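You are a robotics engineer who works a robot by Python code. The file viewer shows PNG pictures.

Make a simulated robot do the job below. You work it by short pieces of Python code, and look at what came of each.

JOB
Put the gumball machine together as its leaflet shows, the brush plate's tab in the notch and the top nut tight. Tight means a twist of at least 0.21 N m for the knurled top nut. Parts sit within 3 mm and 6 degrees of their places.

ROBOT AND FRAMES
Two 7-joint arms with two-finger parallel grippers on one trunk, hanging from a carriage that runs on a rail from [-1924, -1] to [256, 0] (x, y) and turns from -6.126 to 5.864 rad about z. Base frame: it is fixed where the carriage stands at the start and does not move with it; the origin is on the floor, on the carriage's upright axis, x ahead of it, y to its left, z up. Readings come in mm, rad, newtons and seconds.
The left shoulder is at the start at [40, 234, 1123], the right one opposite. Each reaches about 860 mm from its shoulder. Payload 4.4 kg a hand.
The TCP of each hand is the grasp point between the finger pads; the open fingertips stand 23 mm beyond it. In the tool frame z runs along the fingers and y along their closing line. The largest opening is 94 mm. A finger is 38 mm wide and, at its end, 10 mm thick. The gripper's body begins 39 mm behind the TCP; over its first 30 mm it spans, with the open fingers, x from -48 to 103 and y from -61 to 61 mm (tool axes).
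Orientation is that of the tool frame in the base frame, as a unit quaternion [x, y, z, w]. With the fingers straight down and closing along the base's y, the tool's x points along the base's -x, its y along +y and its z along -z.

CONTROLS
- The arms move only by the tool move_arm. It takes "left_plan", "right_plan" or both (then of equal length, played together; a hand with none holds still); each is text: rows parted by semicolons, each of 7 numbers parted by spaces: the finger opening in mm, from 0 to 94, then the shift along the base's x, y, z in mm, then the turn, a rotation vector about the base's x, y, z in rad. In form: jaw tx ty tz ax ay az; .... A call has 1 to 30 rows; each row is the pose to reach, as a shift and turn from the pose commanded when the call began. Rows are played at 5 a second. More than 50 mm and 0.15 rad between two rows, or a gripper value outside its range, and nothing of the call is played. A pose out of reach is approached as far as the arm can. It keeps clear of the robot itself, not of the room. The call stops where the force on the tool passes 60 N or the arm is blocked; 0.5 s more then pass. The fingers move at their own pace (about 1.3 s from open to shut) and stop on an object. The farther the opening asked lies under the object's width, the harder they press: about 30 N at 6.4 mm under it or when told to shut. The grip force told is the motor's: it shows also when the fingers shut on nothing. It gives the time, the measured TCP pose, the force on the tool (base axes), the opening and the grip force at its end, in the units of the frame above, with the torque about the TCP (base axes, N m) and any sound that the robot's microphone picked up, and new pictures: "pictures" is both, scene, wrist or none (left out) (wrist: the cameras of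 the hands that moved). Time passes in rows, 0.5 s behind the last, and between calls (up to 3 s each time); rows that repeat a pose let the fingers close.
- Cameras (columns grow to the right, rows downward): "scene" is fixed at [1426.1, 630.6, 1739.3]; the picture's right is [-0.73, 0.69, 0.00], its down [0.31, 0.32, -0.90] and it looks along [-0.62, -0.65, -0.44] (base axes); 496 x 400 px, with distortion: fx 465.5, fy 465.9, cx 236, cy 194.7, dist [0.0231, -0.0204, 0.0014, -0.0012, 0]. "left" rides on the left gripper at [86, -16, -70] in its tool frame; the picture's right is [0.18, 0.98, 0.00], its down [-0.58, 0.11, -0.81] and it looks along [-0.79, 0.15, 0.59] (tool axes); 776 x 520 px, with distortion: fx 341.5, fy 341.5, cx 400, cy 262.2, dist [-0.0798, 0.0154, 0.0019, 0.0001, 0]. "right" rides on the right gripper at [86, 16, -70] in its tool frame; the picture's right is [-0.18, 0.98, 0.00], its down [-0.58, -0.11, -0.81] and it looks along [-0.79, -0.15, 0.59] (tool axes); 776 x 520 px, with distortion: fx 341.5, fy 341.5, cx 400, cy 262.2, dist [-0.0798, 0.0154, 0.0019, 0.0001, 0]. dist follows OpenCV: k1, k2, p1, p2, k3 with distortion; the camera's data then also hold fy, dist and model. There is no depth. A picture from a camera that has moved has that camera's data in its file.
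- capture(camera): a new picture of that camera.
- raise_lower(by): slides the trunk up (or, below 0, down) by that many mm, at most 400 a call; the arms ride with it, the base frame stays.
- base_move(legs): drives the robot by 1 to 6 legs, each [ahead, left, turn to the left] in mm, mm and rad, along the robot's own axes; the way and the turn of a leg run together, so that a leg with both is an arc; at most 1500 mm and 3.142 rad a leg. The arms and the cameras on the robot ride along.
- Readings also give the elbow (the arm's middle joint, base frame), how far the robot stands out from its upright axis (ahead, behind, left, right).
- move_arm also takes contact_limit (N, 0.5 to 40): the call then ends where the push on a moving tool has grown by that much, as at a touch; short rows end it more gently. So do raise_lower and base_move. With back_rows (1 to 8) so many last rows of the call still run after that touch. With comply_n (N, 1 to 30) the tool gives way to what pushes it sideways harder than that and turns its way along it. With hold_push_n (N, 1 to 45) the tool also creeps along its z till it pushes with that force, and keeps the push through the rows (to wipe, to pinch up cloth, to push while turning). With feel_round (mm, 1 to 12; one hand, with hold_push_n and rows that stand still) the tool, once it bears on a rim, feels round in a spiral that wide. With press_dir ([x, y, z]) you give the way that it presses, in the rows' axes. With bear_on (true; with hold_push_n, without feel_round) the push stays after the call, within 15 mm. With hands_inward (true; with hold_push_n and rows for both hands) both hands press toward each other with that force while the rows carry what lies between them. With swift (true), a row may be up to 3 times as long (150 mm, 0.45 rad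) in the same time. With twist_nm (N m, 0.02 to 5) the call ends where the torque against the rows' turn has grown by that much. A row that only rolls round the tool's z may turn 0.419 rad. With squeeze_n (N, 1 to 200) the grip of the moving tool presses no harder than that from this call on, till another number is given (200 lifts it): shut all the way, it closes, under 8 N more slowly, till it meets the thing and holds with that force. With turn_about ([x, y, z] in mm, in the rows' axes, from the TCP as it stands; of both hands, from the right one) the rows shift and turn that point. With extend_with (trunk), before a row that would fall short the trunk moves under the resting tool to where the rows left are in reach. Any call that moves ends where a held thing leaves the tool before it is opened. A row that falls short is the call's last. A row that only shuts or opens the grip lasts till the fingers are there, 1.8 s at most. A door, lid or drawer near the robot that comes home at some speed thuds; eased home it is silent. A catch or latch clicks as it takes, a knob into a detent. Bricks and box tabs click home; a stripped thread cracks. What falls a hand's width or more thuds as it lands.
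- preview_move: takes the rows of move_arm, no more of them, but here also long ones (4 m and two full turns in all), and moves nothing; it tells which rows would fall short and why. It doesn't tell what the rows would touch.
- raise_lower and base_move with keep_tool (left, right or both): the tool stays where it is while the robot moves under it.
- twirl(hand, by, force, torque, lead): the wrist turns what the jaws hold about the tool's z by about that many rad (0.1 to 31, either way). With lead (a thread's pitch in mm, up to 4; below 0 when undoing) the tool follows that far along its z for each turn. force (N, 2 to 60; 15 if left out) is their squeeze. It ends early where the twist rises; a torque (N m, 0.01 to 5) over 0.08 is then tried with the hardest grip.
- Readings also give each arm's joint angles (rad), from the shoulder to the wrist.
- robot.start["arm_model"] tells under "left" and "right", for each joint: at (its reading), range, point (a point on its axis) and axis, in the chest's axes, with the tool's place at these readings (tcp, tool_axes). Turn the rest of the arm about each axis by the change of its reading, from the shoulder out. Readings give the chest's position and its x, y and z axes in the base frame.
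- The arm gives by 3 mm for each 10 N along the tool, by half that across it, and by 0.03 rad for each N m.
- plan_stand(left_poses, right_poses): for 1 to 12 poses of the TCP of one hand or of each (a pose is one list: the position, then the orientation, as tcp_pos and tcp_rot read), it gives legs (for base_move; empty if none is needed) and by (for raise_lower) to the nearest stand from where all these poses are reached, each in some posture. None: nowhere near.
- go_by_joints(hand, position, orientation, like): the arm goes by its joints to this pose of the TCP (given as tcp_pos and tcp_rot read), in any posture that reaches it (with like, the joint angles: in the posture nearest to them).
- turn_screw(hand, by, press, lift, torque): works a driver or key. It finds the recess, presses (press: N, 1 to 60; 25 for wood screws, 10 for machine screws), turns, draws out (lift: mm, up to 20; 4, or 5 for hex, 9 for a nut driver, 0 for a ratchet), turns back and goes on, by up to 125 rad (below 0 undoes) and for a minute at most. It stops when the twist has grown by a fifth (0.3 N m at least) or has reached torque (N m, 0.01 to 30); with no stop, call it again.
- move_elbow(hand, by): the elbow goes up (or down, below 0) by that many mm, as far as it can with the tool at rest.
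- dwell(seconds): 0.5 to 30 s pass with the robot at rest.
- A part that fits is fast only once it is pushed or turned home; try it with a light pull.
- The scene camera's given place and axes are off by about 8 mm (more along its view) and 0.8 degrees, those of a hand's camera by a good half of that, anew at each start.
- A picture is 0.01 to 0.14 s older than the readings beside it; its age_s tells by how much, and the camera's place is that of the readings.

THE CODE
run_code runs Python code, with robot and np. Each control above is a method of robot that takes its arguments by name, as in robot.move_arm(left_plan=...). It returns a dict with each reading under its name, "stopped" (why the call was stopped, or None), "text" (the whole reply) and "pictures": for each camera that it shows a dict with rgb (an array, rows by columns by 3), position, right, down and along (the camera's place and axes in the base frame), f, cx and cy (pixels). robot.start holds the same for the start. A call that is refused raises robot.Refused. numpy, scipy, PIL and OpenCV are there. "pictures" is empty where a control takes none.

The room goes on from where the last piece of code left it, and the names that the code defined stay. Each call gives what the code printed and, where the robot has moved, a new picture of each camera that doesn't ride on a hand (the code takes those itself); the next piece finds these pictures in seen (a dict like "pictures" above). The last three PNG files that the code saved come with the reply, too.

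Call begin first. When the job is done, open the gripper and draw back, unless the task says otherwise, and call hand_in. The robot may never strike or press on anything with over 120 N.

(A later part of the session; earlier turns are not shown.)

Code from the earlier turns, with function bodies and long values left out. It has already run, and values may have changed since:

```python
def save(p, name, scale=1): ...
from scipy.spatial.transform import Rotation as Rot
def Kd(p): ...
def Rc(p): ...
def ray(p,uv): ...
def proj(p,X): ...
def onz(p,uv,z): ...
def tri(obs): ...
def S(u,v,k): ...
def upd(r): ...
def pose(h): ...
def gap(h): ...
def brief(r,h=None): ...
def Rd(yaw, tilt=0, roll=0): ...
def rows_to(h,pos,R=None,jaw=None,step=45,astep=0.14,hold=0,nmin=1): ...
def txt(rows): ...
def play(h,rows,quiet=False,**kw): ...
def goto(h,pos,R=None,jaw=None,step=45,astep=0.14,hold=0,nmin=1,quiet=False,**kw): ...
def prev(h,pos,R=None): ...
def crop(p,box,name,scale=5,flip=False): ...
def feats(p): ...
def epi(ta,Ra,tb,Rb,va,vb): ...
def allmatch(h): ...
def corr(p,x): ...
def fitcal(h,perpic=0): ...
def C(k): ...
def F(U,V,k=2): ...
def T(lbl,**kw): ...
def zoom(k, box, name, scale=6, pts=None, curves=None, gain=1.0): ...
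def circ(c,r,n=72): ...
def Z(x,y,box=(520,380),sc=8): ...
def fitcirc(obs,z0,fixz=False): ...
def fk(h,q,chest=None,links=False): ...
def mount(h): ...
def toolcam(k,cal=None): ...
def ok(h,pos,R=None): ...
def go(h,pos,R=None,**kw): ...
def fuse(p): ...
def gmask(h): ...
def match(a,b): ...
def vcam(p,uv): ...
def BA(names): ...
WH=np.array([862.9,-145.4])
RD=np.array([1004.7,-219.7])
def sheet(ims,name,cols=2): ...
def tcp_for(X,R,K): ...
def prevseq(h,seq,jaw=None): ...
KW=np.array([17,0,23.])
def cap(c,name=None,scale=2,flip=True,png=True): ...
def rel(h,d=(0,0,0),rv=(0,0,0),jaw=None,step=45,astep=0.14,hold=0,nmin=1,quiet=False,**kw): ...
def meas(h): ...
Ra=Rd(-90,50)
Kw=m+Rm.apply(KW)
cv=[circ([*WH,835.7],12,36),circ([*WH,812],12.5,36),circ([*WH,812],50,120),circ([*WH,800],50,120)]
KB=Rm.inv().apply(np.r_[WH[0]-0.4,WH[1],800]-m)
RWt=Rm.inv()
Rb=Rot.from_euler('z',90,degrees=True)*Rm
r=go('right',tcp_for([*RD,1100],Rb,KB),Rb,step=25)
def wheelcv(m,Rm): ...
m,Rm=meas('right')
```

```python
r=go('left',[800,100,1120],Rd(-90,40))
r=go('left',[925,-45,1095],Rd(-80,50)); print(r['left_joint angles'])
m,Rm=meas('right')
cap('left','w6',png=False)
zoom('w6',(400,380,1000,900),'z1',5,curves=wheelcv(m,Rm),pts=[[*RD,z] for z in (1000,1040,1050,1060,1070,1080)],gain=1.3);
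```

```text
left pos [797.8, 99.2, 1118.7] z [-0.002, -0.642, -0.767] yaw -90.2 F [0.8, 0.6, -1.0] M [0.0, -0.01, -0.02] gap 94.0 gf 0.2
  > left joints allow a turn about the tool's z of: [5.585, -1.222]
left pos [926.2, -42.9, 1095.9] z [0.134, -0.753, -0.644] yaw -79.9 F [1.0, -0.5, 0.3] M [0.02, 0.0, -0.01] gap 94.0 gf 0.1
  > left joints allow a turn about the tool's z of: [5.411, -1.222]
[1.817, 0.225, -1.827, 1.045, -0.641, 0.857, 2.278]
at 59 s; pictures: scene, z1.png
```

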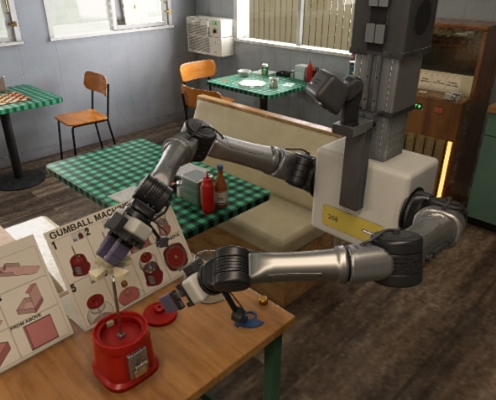

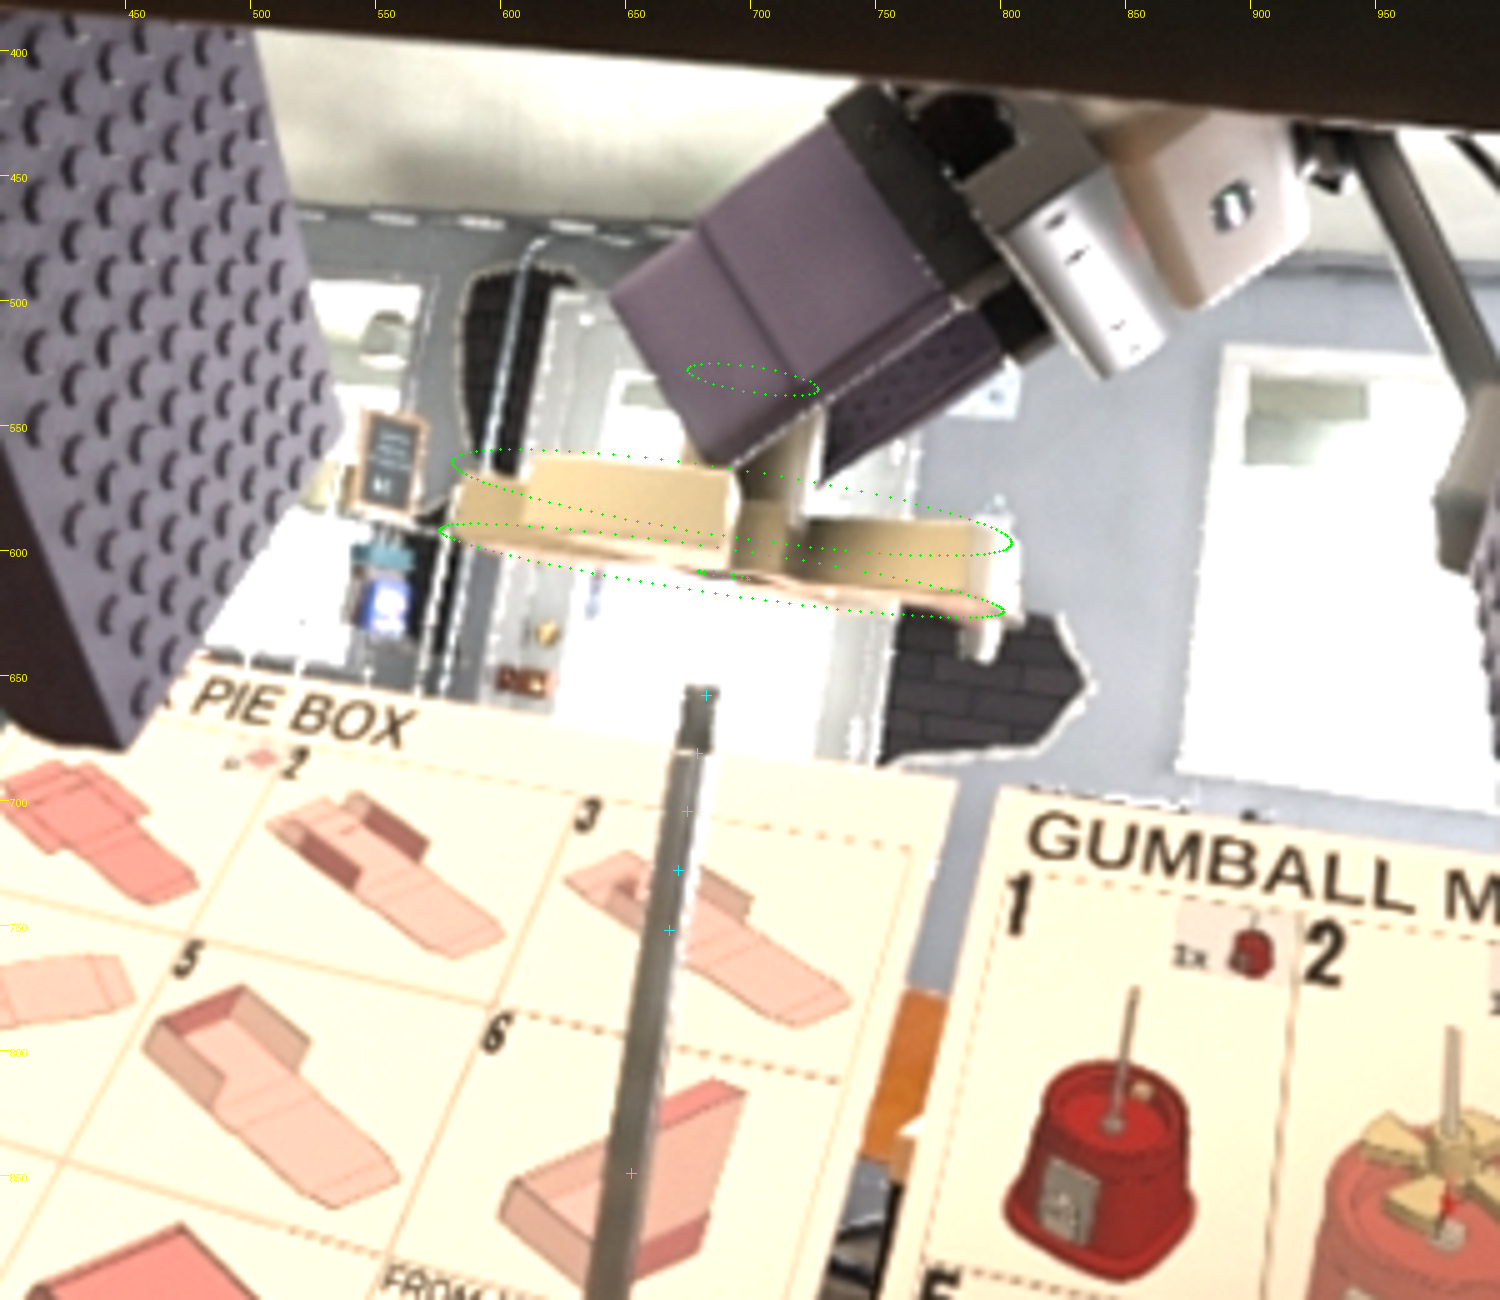

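```python
r=go('left',[935,-70,1075],Rd(-78,70)); 
m,Rm=meas('right')
cap('left','w7',png=False)
def boxat(k,X,w,h):
    u,v=proj(C(k),X)[0]; U,V=(775-u)*2,(519-v)*2
    return (int(U-w/2),int(V-h/2),int(U+w/2),int(V+h/2))
a=zoom('w7',boxat('w7',[*RD,1090],300,240),'z1',10,pts=[[*RD,z] for z in (1040,1050,1060,1070,1081)]+[m+Rm.apply(KB)])
r=go('left',[935,-70,1140],Rd(-78,25)); 
cap('left','w8',png=False)
b=zoom('w8',boxat('w8',[*RD,1090],300,240),'z2',10,curves=wheelcv(m,Rm),pts=[[*RD,z] for z in (1040,1050,1060,1070,1081)]+[m+Rm.apply(KB)])
```

```text
left pos [935.0, -70.3, 1074.3] z [0.203, -0.917, -0.343] yaw -78.7 F [0.8, 0.0, 0.4] M [0.01, 0.01, 0.01] gap 94.0 gf 0.0
  > left joints allow a turn about the tool's z of: [5.411, -1.745]
left pos [935.6, -70.5, 1140.7] z [0.085, -0.414, -0.906] yaw -77.5 F [0.1, -0.3, 0.1] M [0.0, -0.01, 0.01] gap 94.0 gf 0.1
  > left joints allow a turn about the tool's z of: [5.411, -0.698]
at 62 s; pictures: scene, z1.png, z2.png
```

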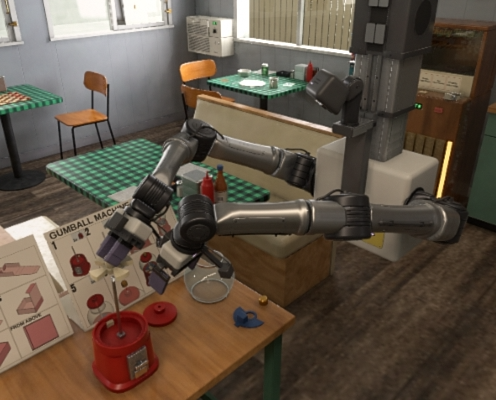

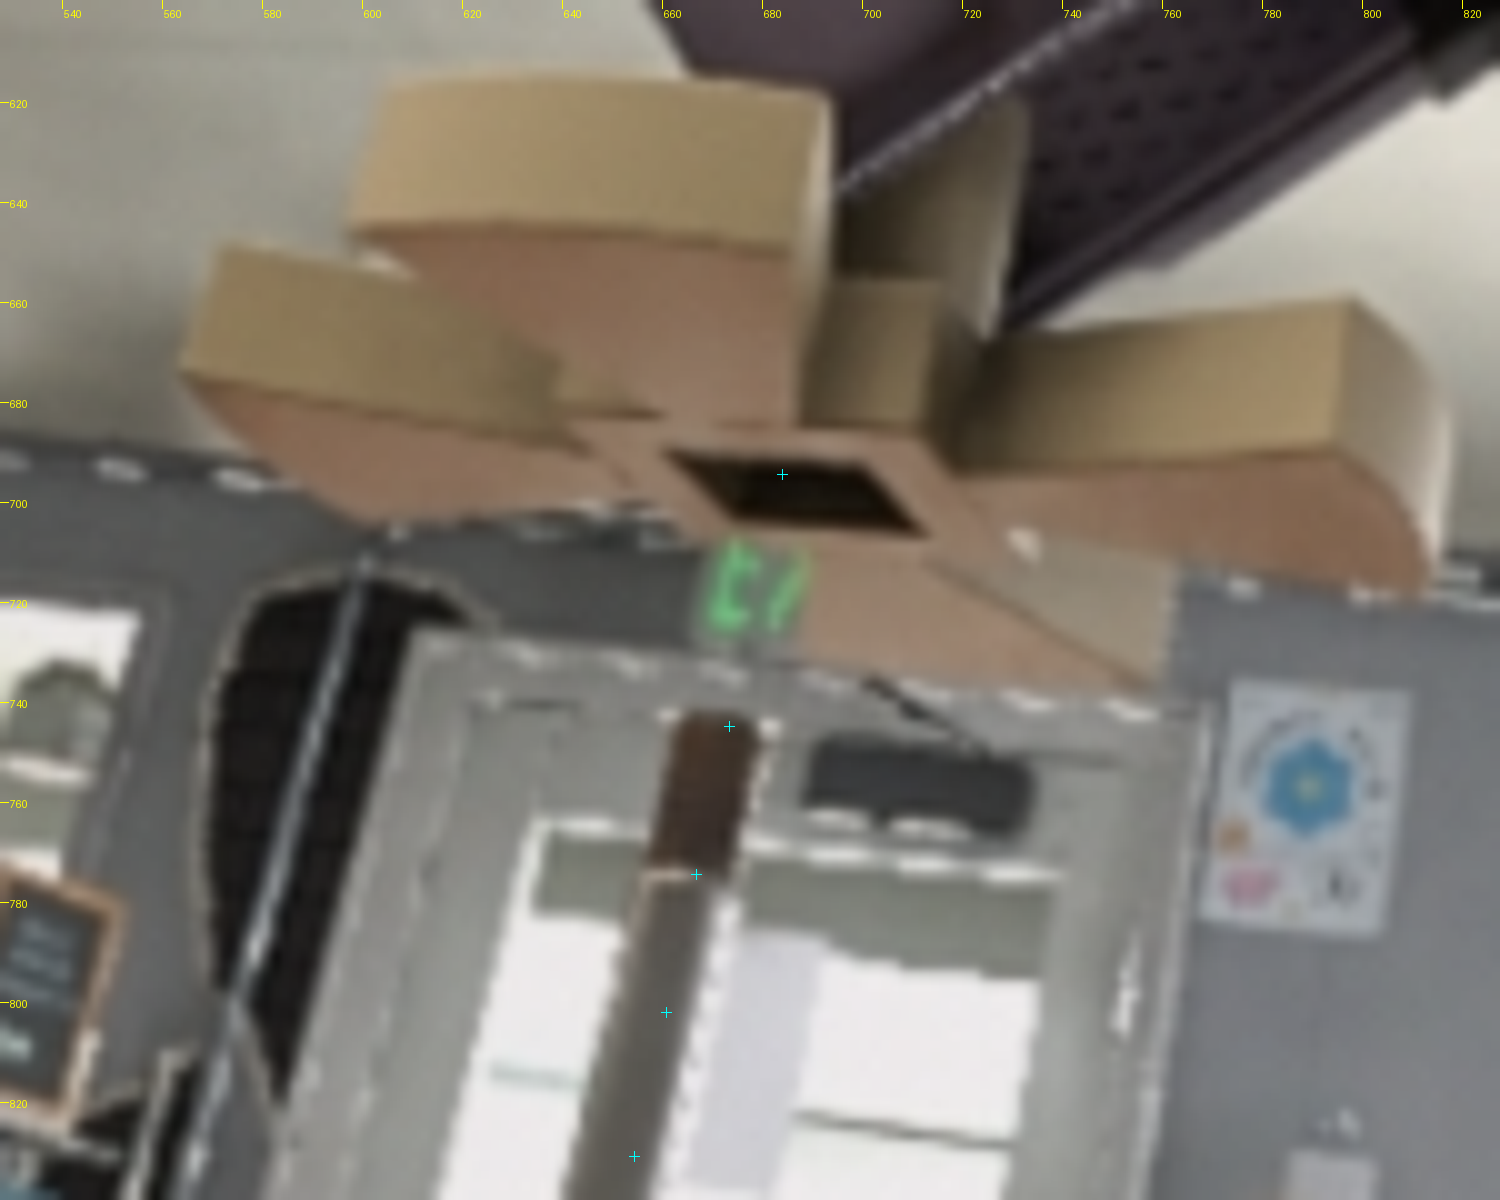

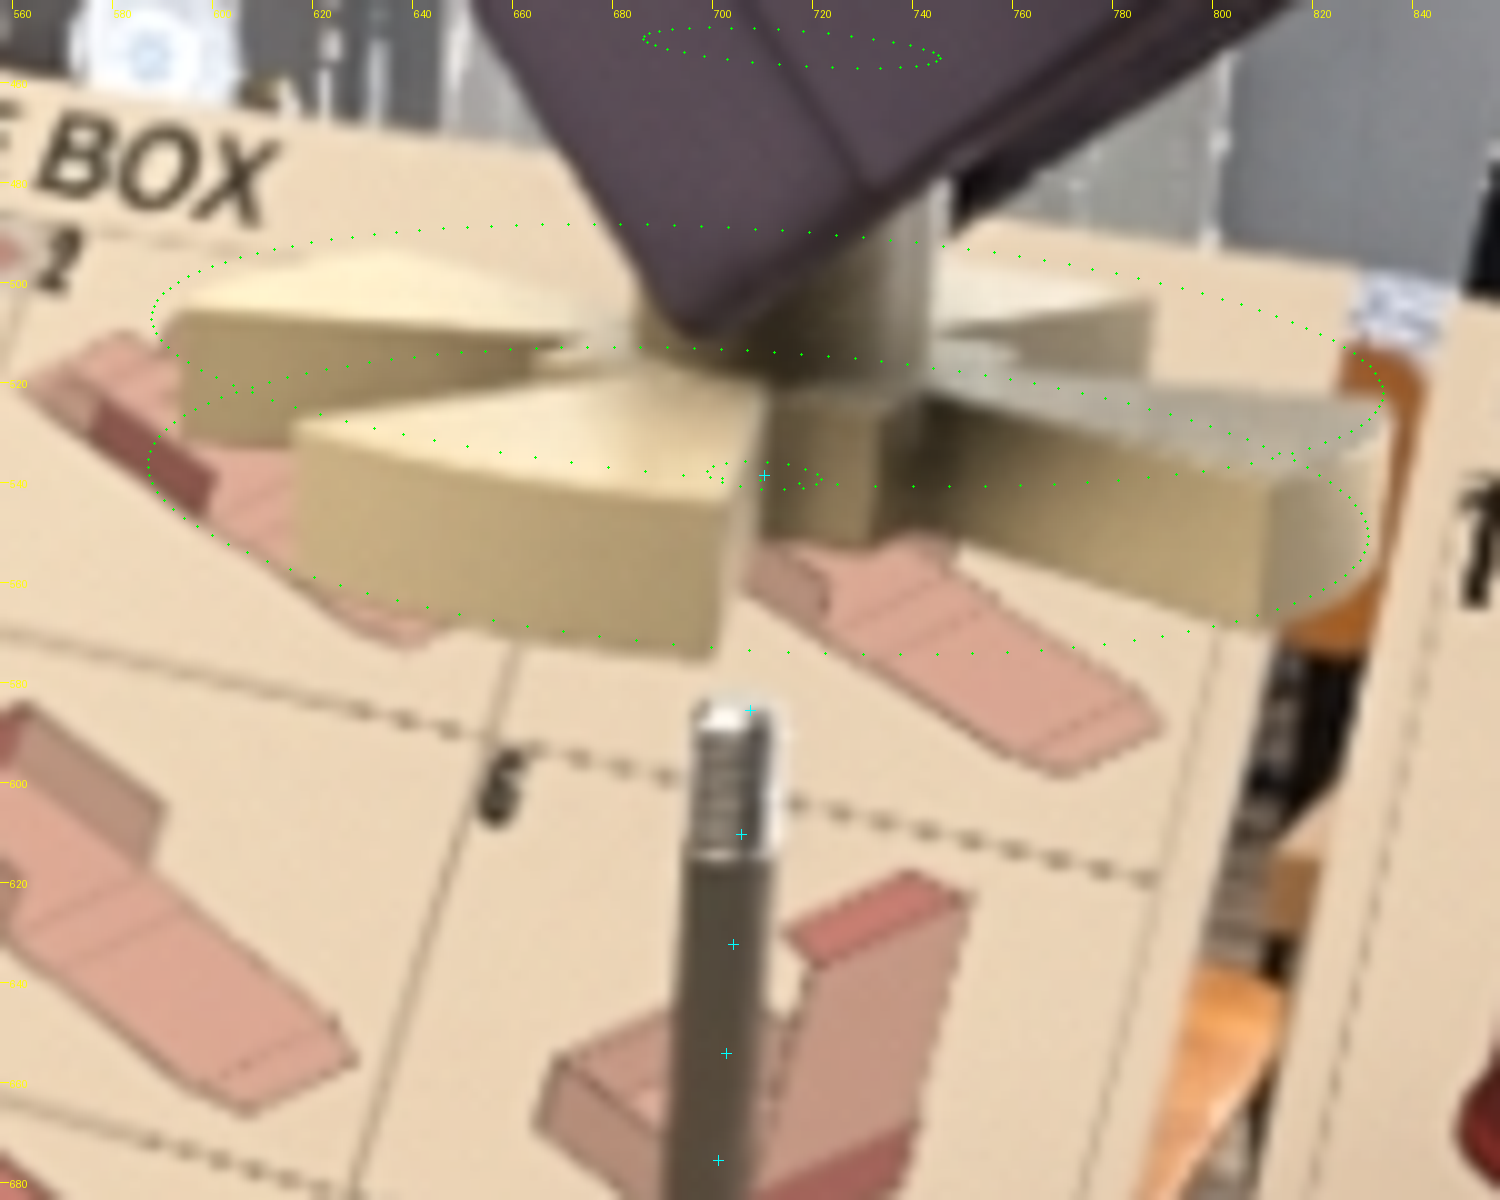

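```python
def zpt(box,sc,x,y): return (2*(box[0]//2)+(x+.5)*2/sc-.5, 2*(box[1]//2)+(y+.5)*2/sc-.5)
def lat(k,UV,X):
    # horizontal offset of the sight line through UV from point X: returns normal n and offset
    o,v=ray(C(k),F(*UV)); n=np.array([-v[1],v[0]]); n/=np.linalg.norm(n); return n, float(n@(o[:2]-np.array(X)[:2]))
b7=boxat('w7',[*RD,1090],300,240); b8=boxat('w8',[*RD,1090],300,240); b5=(300,380,1200,1040)
for k,b,sc,qs in [('w7',b7,10,[(798,494),(722,730),(660,1020)]),('w8',b8,10,[(785,300),(733,760),(716,1050)]),('w5',b5,3,[(691,535),(671,340),(727,835),(741,970)])]:
    print(k,[ (n.round(2),round(d,2)) for n,d in [lat(k,zpt(b,sc,*q),RD) for q in qs]])
```

```text
w7 [(array([0.91, 0.41]), -1.31), (array([0.91, 0.41]), 0.49), (array([0.91, 0.41]), 0.33)]
w8 [(array([0.91, 0.4 ]), -0.45), (array([0.91, 0.41]), 1.17), (array([0.91, 0.41]), 0.91)]
w5 [(array([0.12, 0.99]), -0.41), (array([0.12, 0.99]), -1.09), (array([0.11, 0.99]), 0.05), (array([0.11, 0.99]), 0.49)]
at 62 s; pictures: none, as the robot has not moved
```

```python
r=rel('right',[1.5,0.6,-12],nmin=3)
cap('left','w9',png=False); cap('right','w10',png=False)
a=zoom('w9',b8,'z1',6,pts=[[*RD,z] for z in (1040,1050,1060,1070,1081)])
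r=rel('right',[0,0,-30],step=2,contact_limit=2.5)
m,Rm=meas('right'); print(m+Rm.apply(KB))
cap('left','w11',png=False); cap('right','w12',png=False)
b=zoom('w11',b8,'z1',6)
c=zoom('w12',(400,480,1150,1040),'z1',3,curves=wheelcv(m,Rm))
sheet([a,b,c],'z1')
```

```text
right pos [999.9, -219.9, 1132.8] z [0.764, -0.003, -0.645] yaw 0.3 F [0.2, 0.0, -0.4] M [0.03, 0.02, -0.02] gap 23.8 gf 30.1
  > right joints allow a turn about the tool's z of: [5.411, -0.698]
right pos [1000.8, -218.9, 1102.8] z [0.763, -0.005, -0.647] yaw 0.2 F [-0.5, -0.5, -0.1] M [0.0, 0.0, -0.01] gap 23.8 gf 29.7
  > right joints allow a turn about the tool's z of: [5.411, -0.873]
[1007.47 -218.95 1058.68]
at 66 s; pictures: scene, z1.png
```

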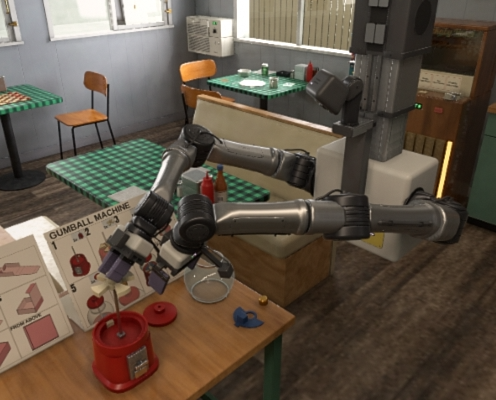

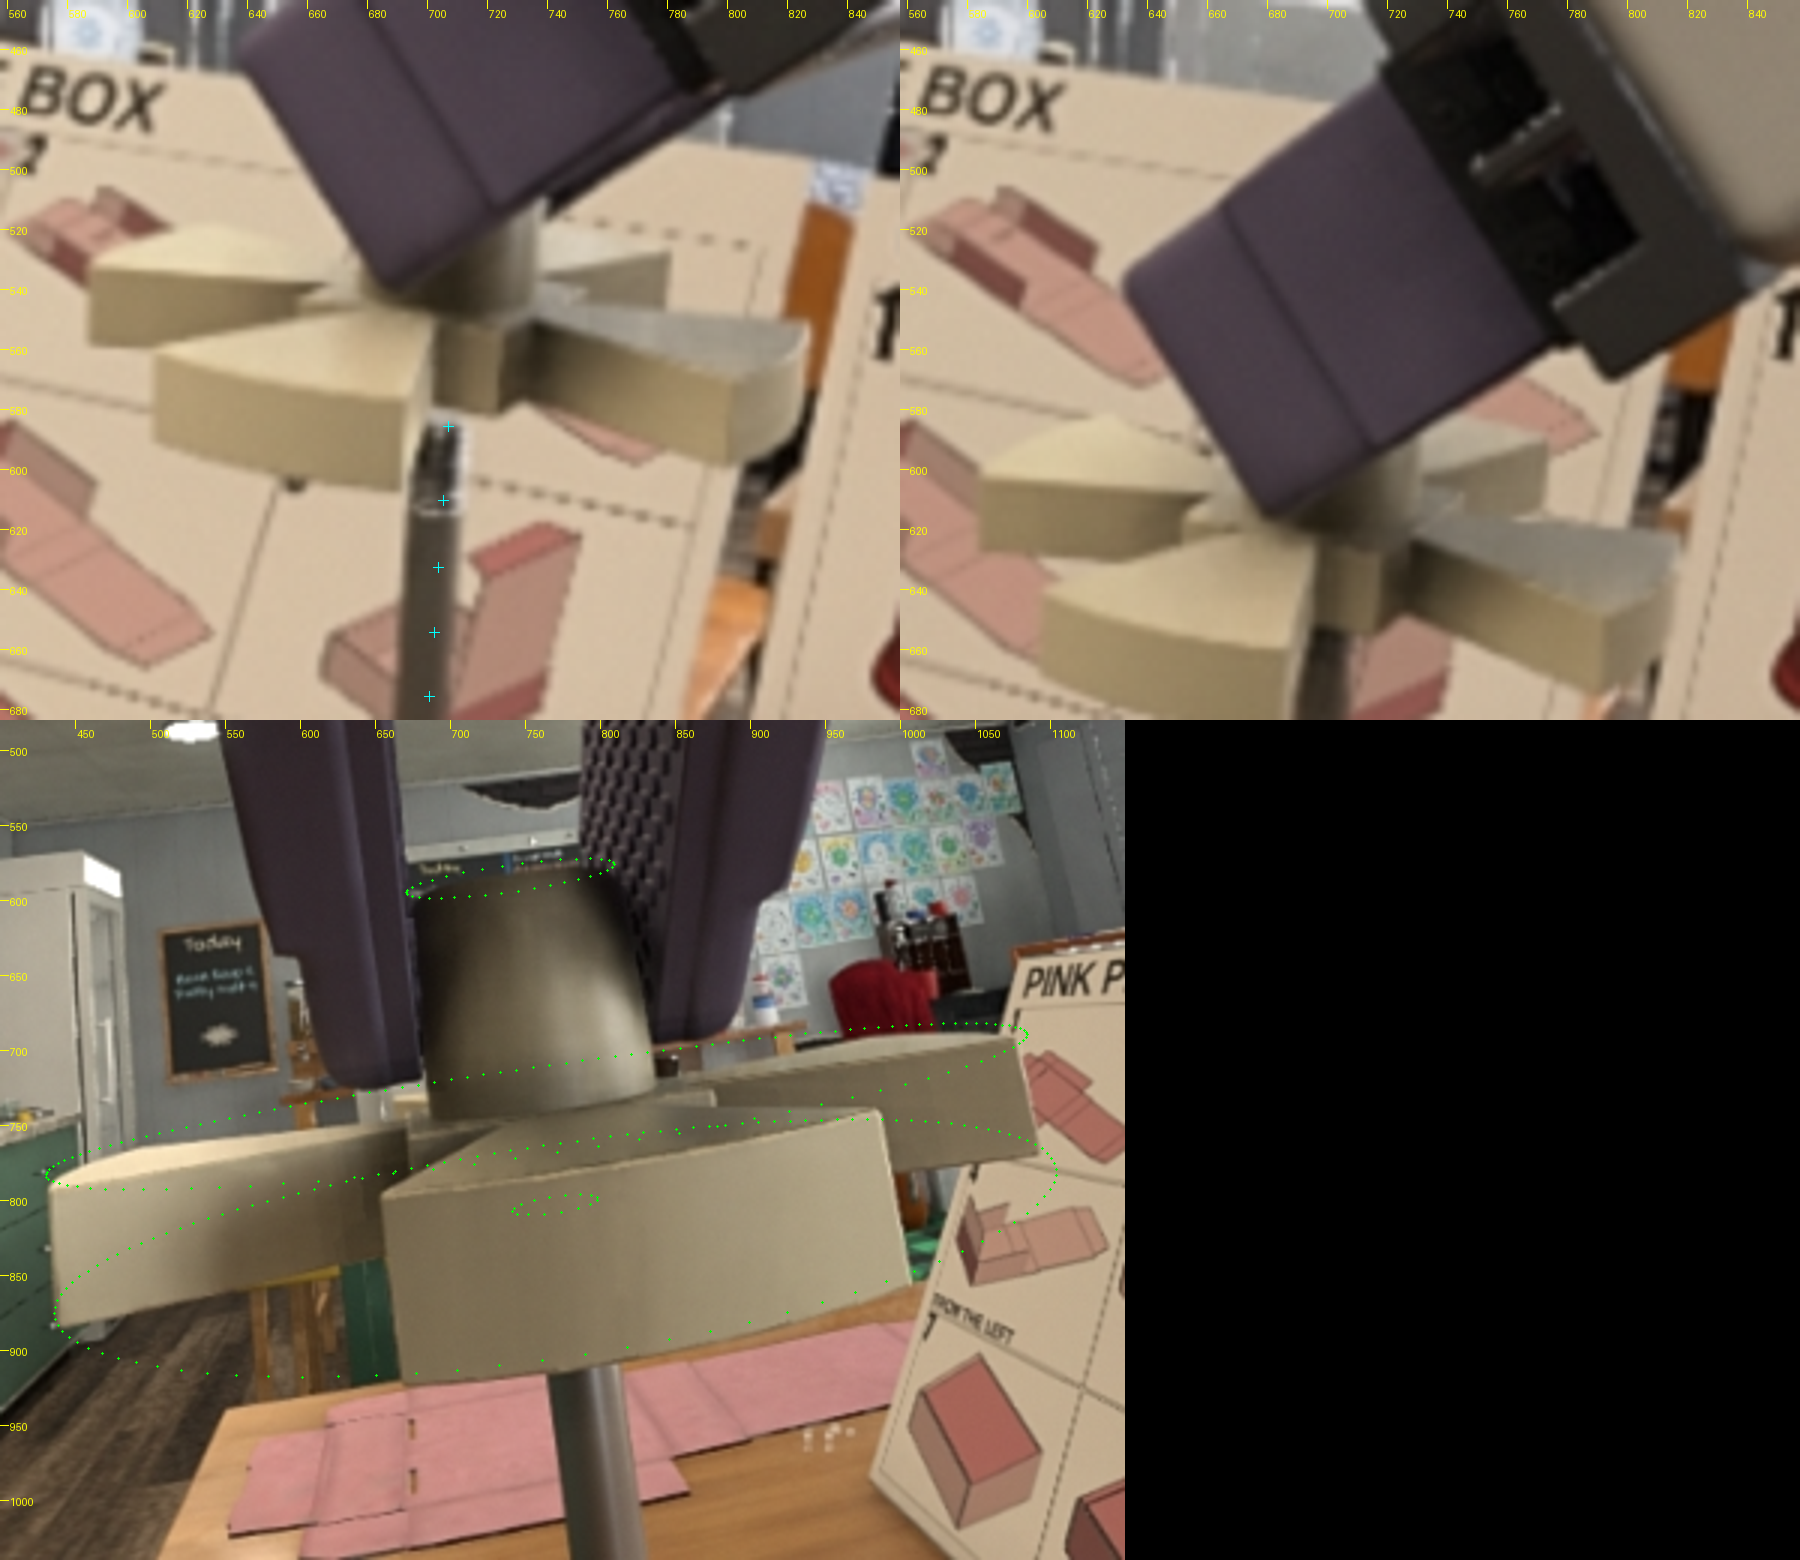

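```python
r=rel('right',[0,0,-65],step=4,contact_limit=3,hold=2)
m,Rm=meas('right'); print(m+Rm.apply(KB))
r=go('left',[935,-60,1075],Rd(-78,25)); 
cap('left','w13',2); cap('right','w14',png=False)
c=zoom('w14',(400,380,1150,1040),'z1',3,curves=wheelcv(m,Rm))
```

```text
right pos [1001.0, -219.6, 1100.4] z [0.763, -0.005, -0.647] yaw 0.2 F [0.0, -0.1, -0.7] M [0.0, 0.03, 0.01] gap 23.8 gf 30.2
STOPPED: stopped in row 3 (right hand): the force on the tool changed by as much as was asked; the commanded pose now lies on the row's line, as far along as the tool got
  > right joints allow a turn about the tool's z of: [5.411, -0.873]
  > stopped in row 3 (right hand): the force on the tool changed by as much as was asked; the commanded pose now lies on the row's line, as far along as the tool got
[1007.53 -218.69 1056.26]
left pos [934.1, -59.1, 1074.7] z [0.086, -0.413, -0.907] yaw -77.7 F [-0.3, -0.1, 0.9] M [0.01, 0.0, -0.03] gap 94.0 gf 0.1
  > left joints allow a turn about the tool's z of: [5.411, -0.698]
at 68 s; pictures: scene, w13.png, z1.png
```

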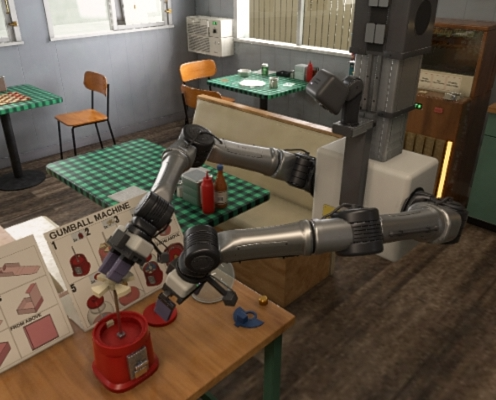

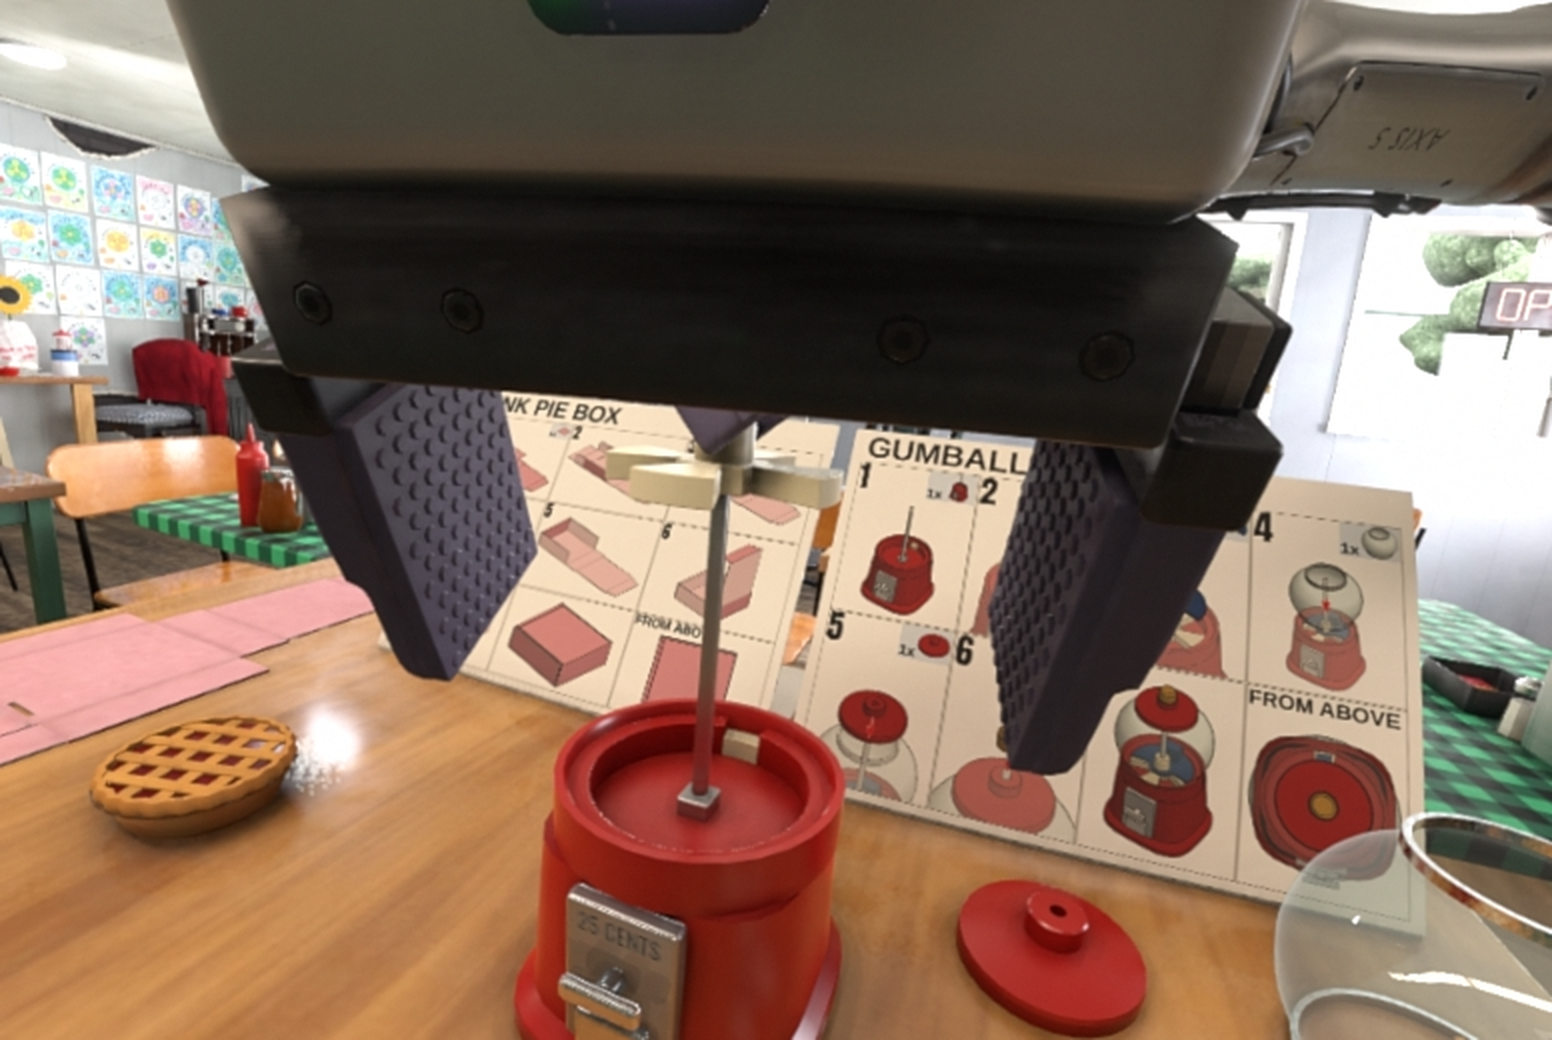

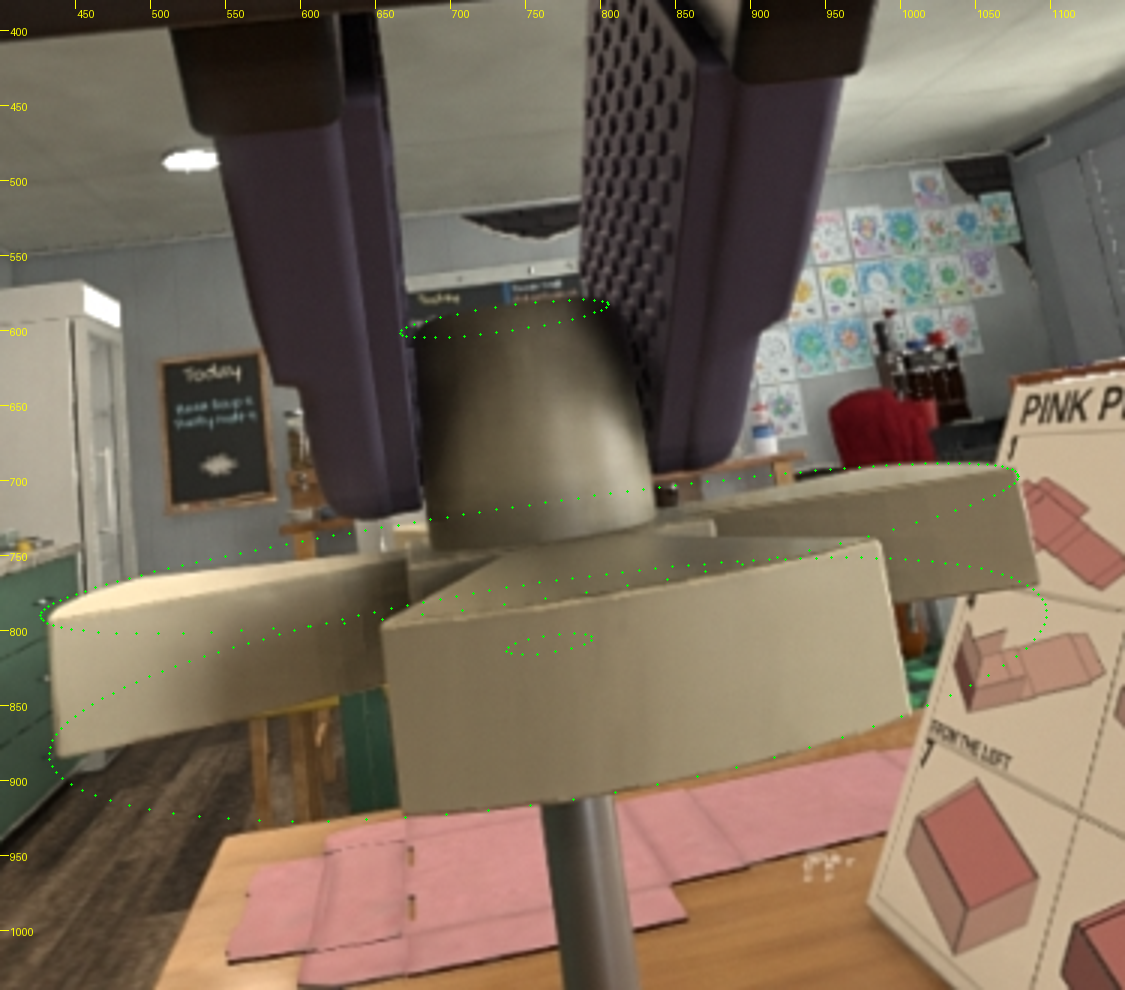

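```python
b14=(400,380,1150,1040)
for k,b,sc,qs in [('w14',b14,3,[(541,535),(521,340),(577.5,810),(597,970)])]:
    print(k,[ (n.round(2),round(d,2)) for n,d in [lat(k,zpt(b,sc,*q),RD) for q in qs]])
b13=(660,400,800,560)
zoom('w13',b13,'z1',16,pts=[[*RD,z] for z in (1020,1030,1040,1050,1060,1070,1081)]);
```

```text
w14 [(array([0.12, 0.99]), 0.65), (array([0.12, 0.99]), -0.01), (array([0.12, 0.99]), 0.69), (array([0.12, 0.99]), 0.91)]
at 68 s; pictures: z1.png
```

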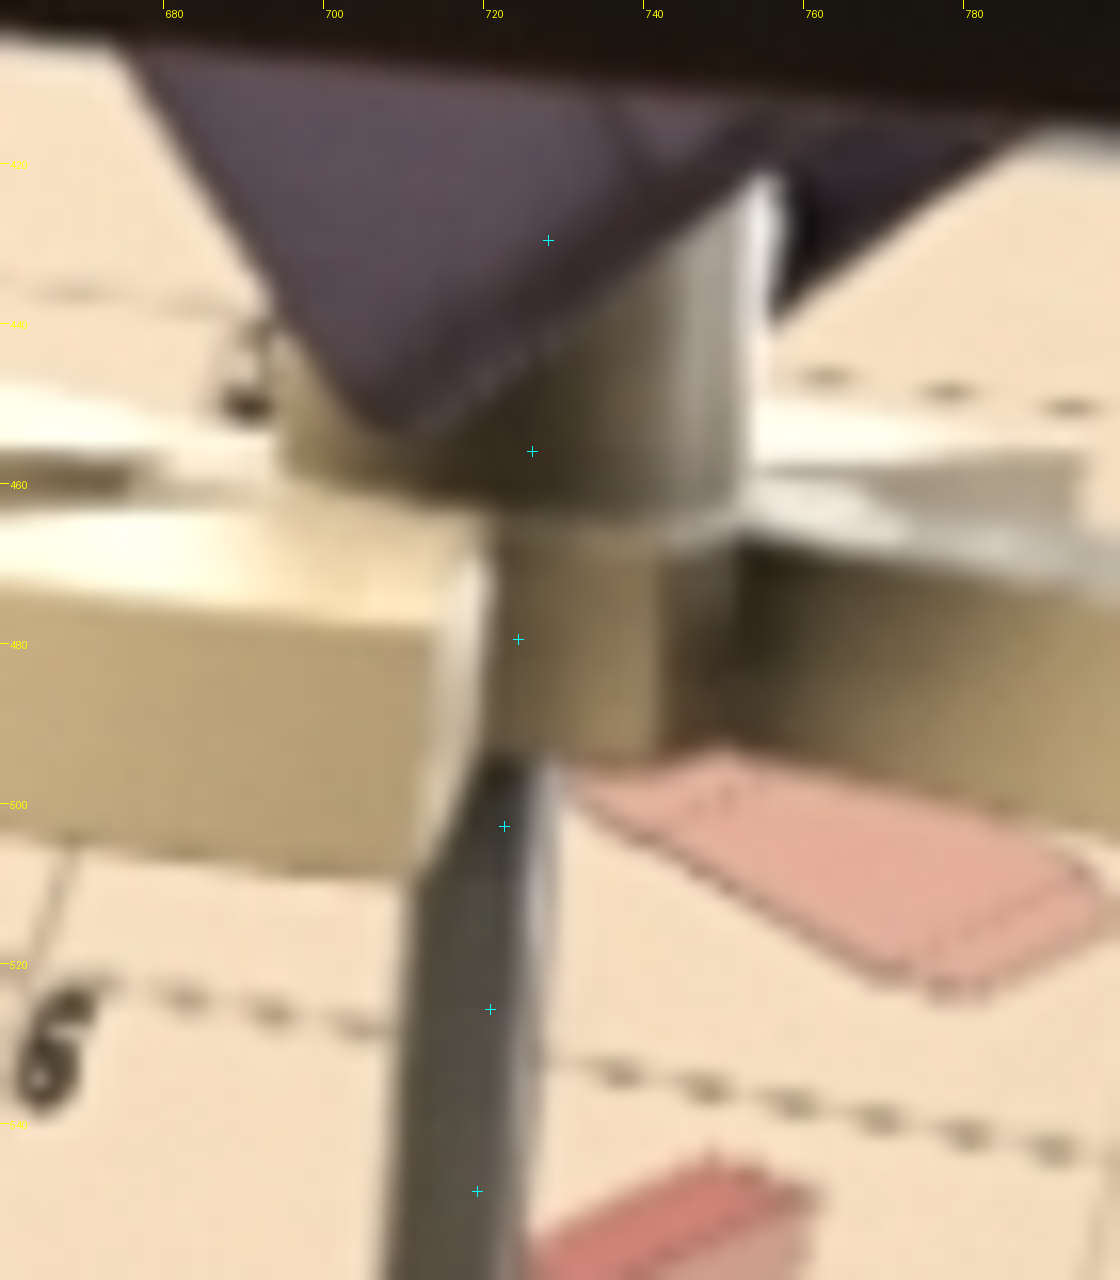

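```python
r=rel('right',[0,0.2,-20],step=1.5,contact_limit=4,hold=2)
m,Rm=meas('right'); print(m+Rm.apply(KB))
cap('right','w15',png=False)
c=zoom('w15',(400,380,1150,1040),'z1',3,curves=wheelcv(m,Rm))
```

```text
right pos [1000.5, -218.1, 1081.2] z [0.763, -0.005, -0.647] yaw 0.2 F [-0.9, -0.8, 0.0] M [-0.02, 0.02, -0.05] gap 23.8 gf 30.5
  > right joints allow a turn about the tool's z of: [5.76, -0.873]
[1007.26 -218.34 1037.23]
at 72 s; pictures: scene, z1.png
```

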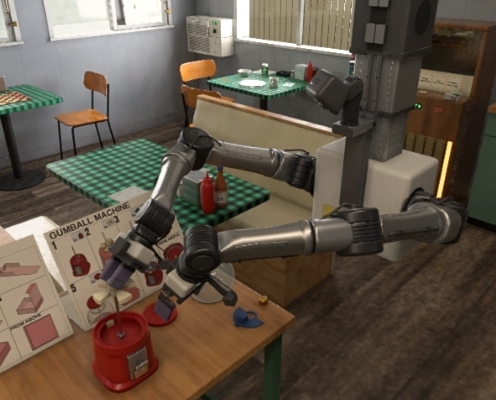

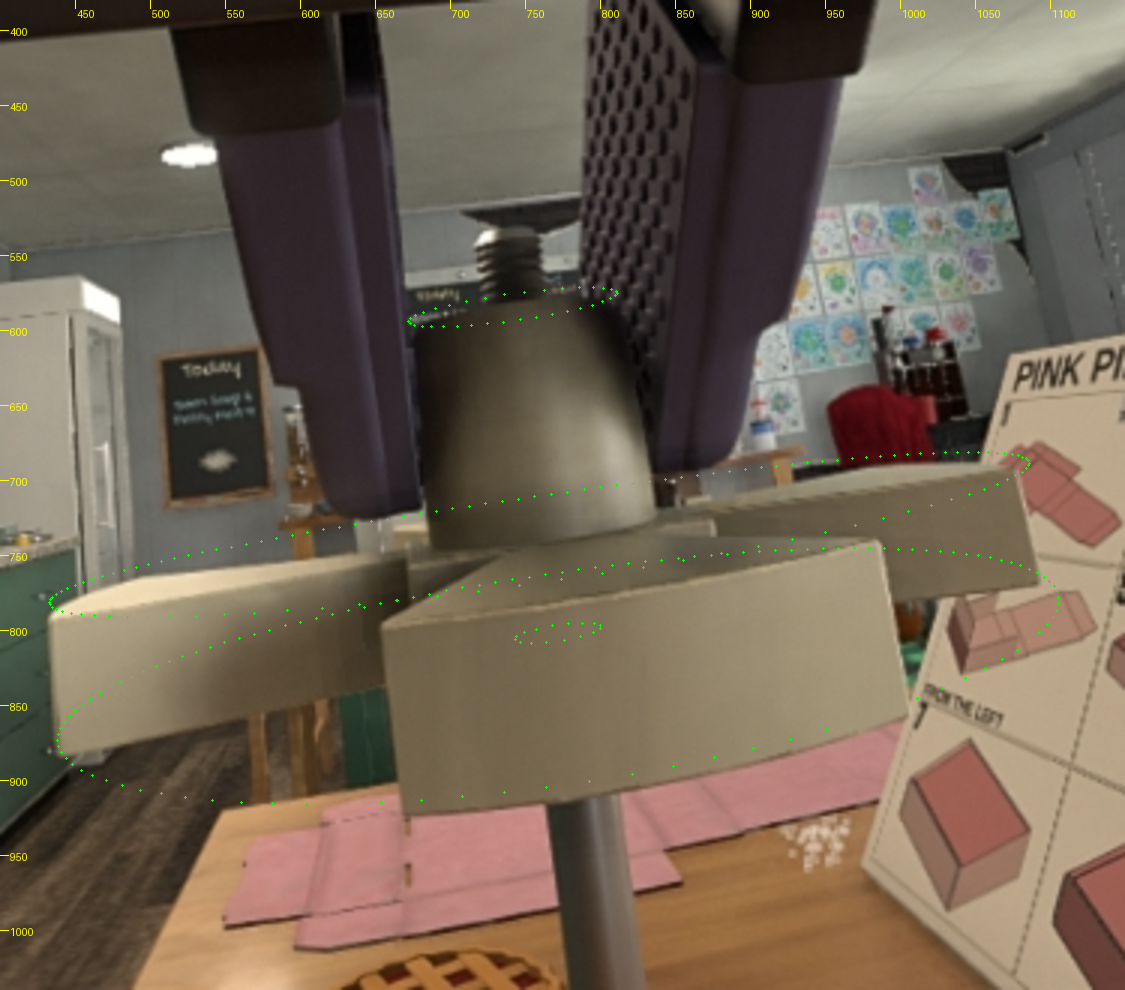

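```python
r=rel('right',[0,-0.6,-3],nmin=2,contact_limit=4)
r=rel('right',[0,0,-55],step=2.5,contact_limit=4,hold=2)
m,Rm=meas('right'); print(m+Rm.apply(KB))
r=go('left',[935,-60,1075],Rd(-80,40)); 
cap('left','w16',2); cap('right','w17',png=False)
c=zoom('w17',(400,380,1150,1040),'z1',3,curves=wheelcv(m,Rm))
```

```text
right pos [1000.6, -218.5, 1079.0] z [0.763, -0.003, -0.647] yaw 0.3 F [-2.1, -0.4, 0.0] M [0.03, 0.05, -0.02] gap 23.8 gf 29.8
  > right joints allow a turn about the tool's z of: [5.76, -1.047]
right pos [1001.2, -220.1, 1023.5] z [0.763, -0.003, -0.647] yaw 0.3 F [-0.1, 0.1, -1.3] M [0.0, 0.02, -0.02] gap 23.8 gf 30.2
  > right joints allow a turn about the tool's z of: [5.76, -1.222]
[1007.06 -220.    979.79]
left pos [935.6, -60.2, 1075.2] z [0.114, -0.634, -0.764] yaw -80.4 F [-0.2, 0.4, -0.1] M [0.0, -0.03, 0.01] gap 94.0 gf 0.1
  > left joints allow a turn about the tool's z of: [5.411, -1.047]
at 79 s; pictures: scene, w16.png, z1.png
```

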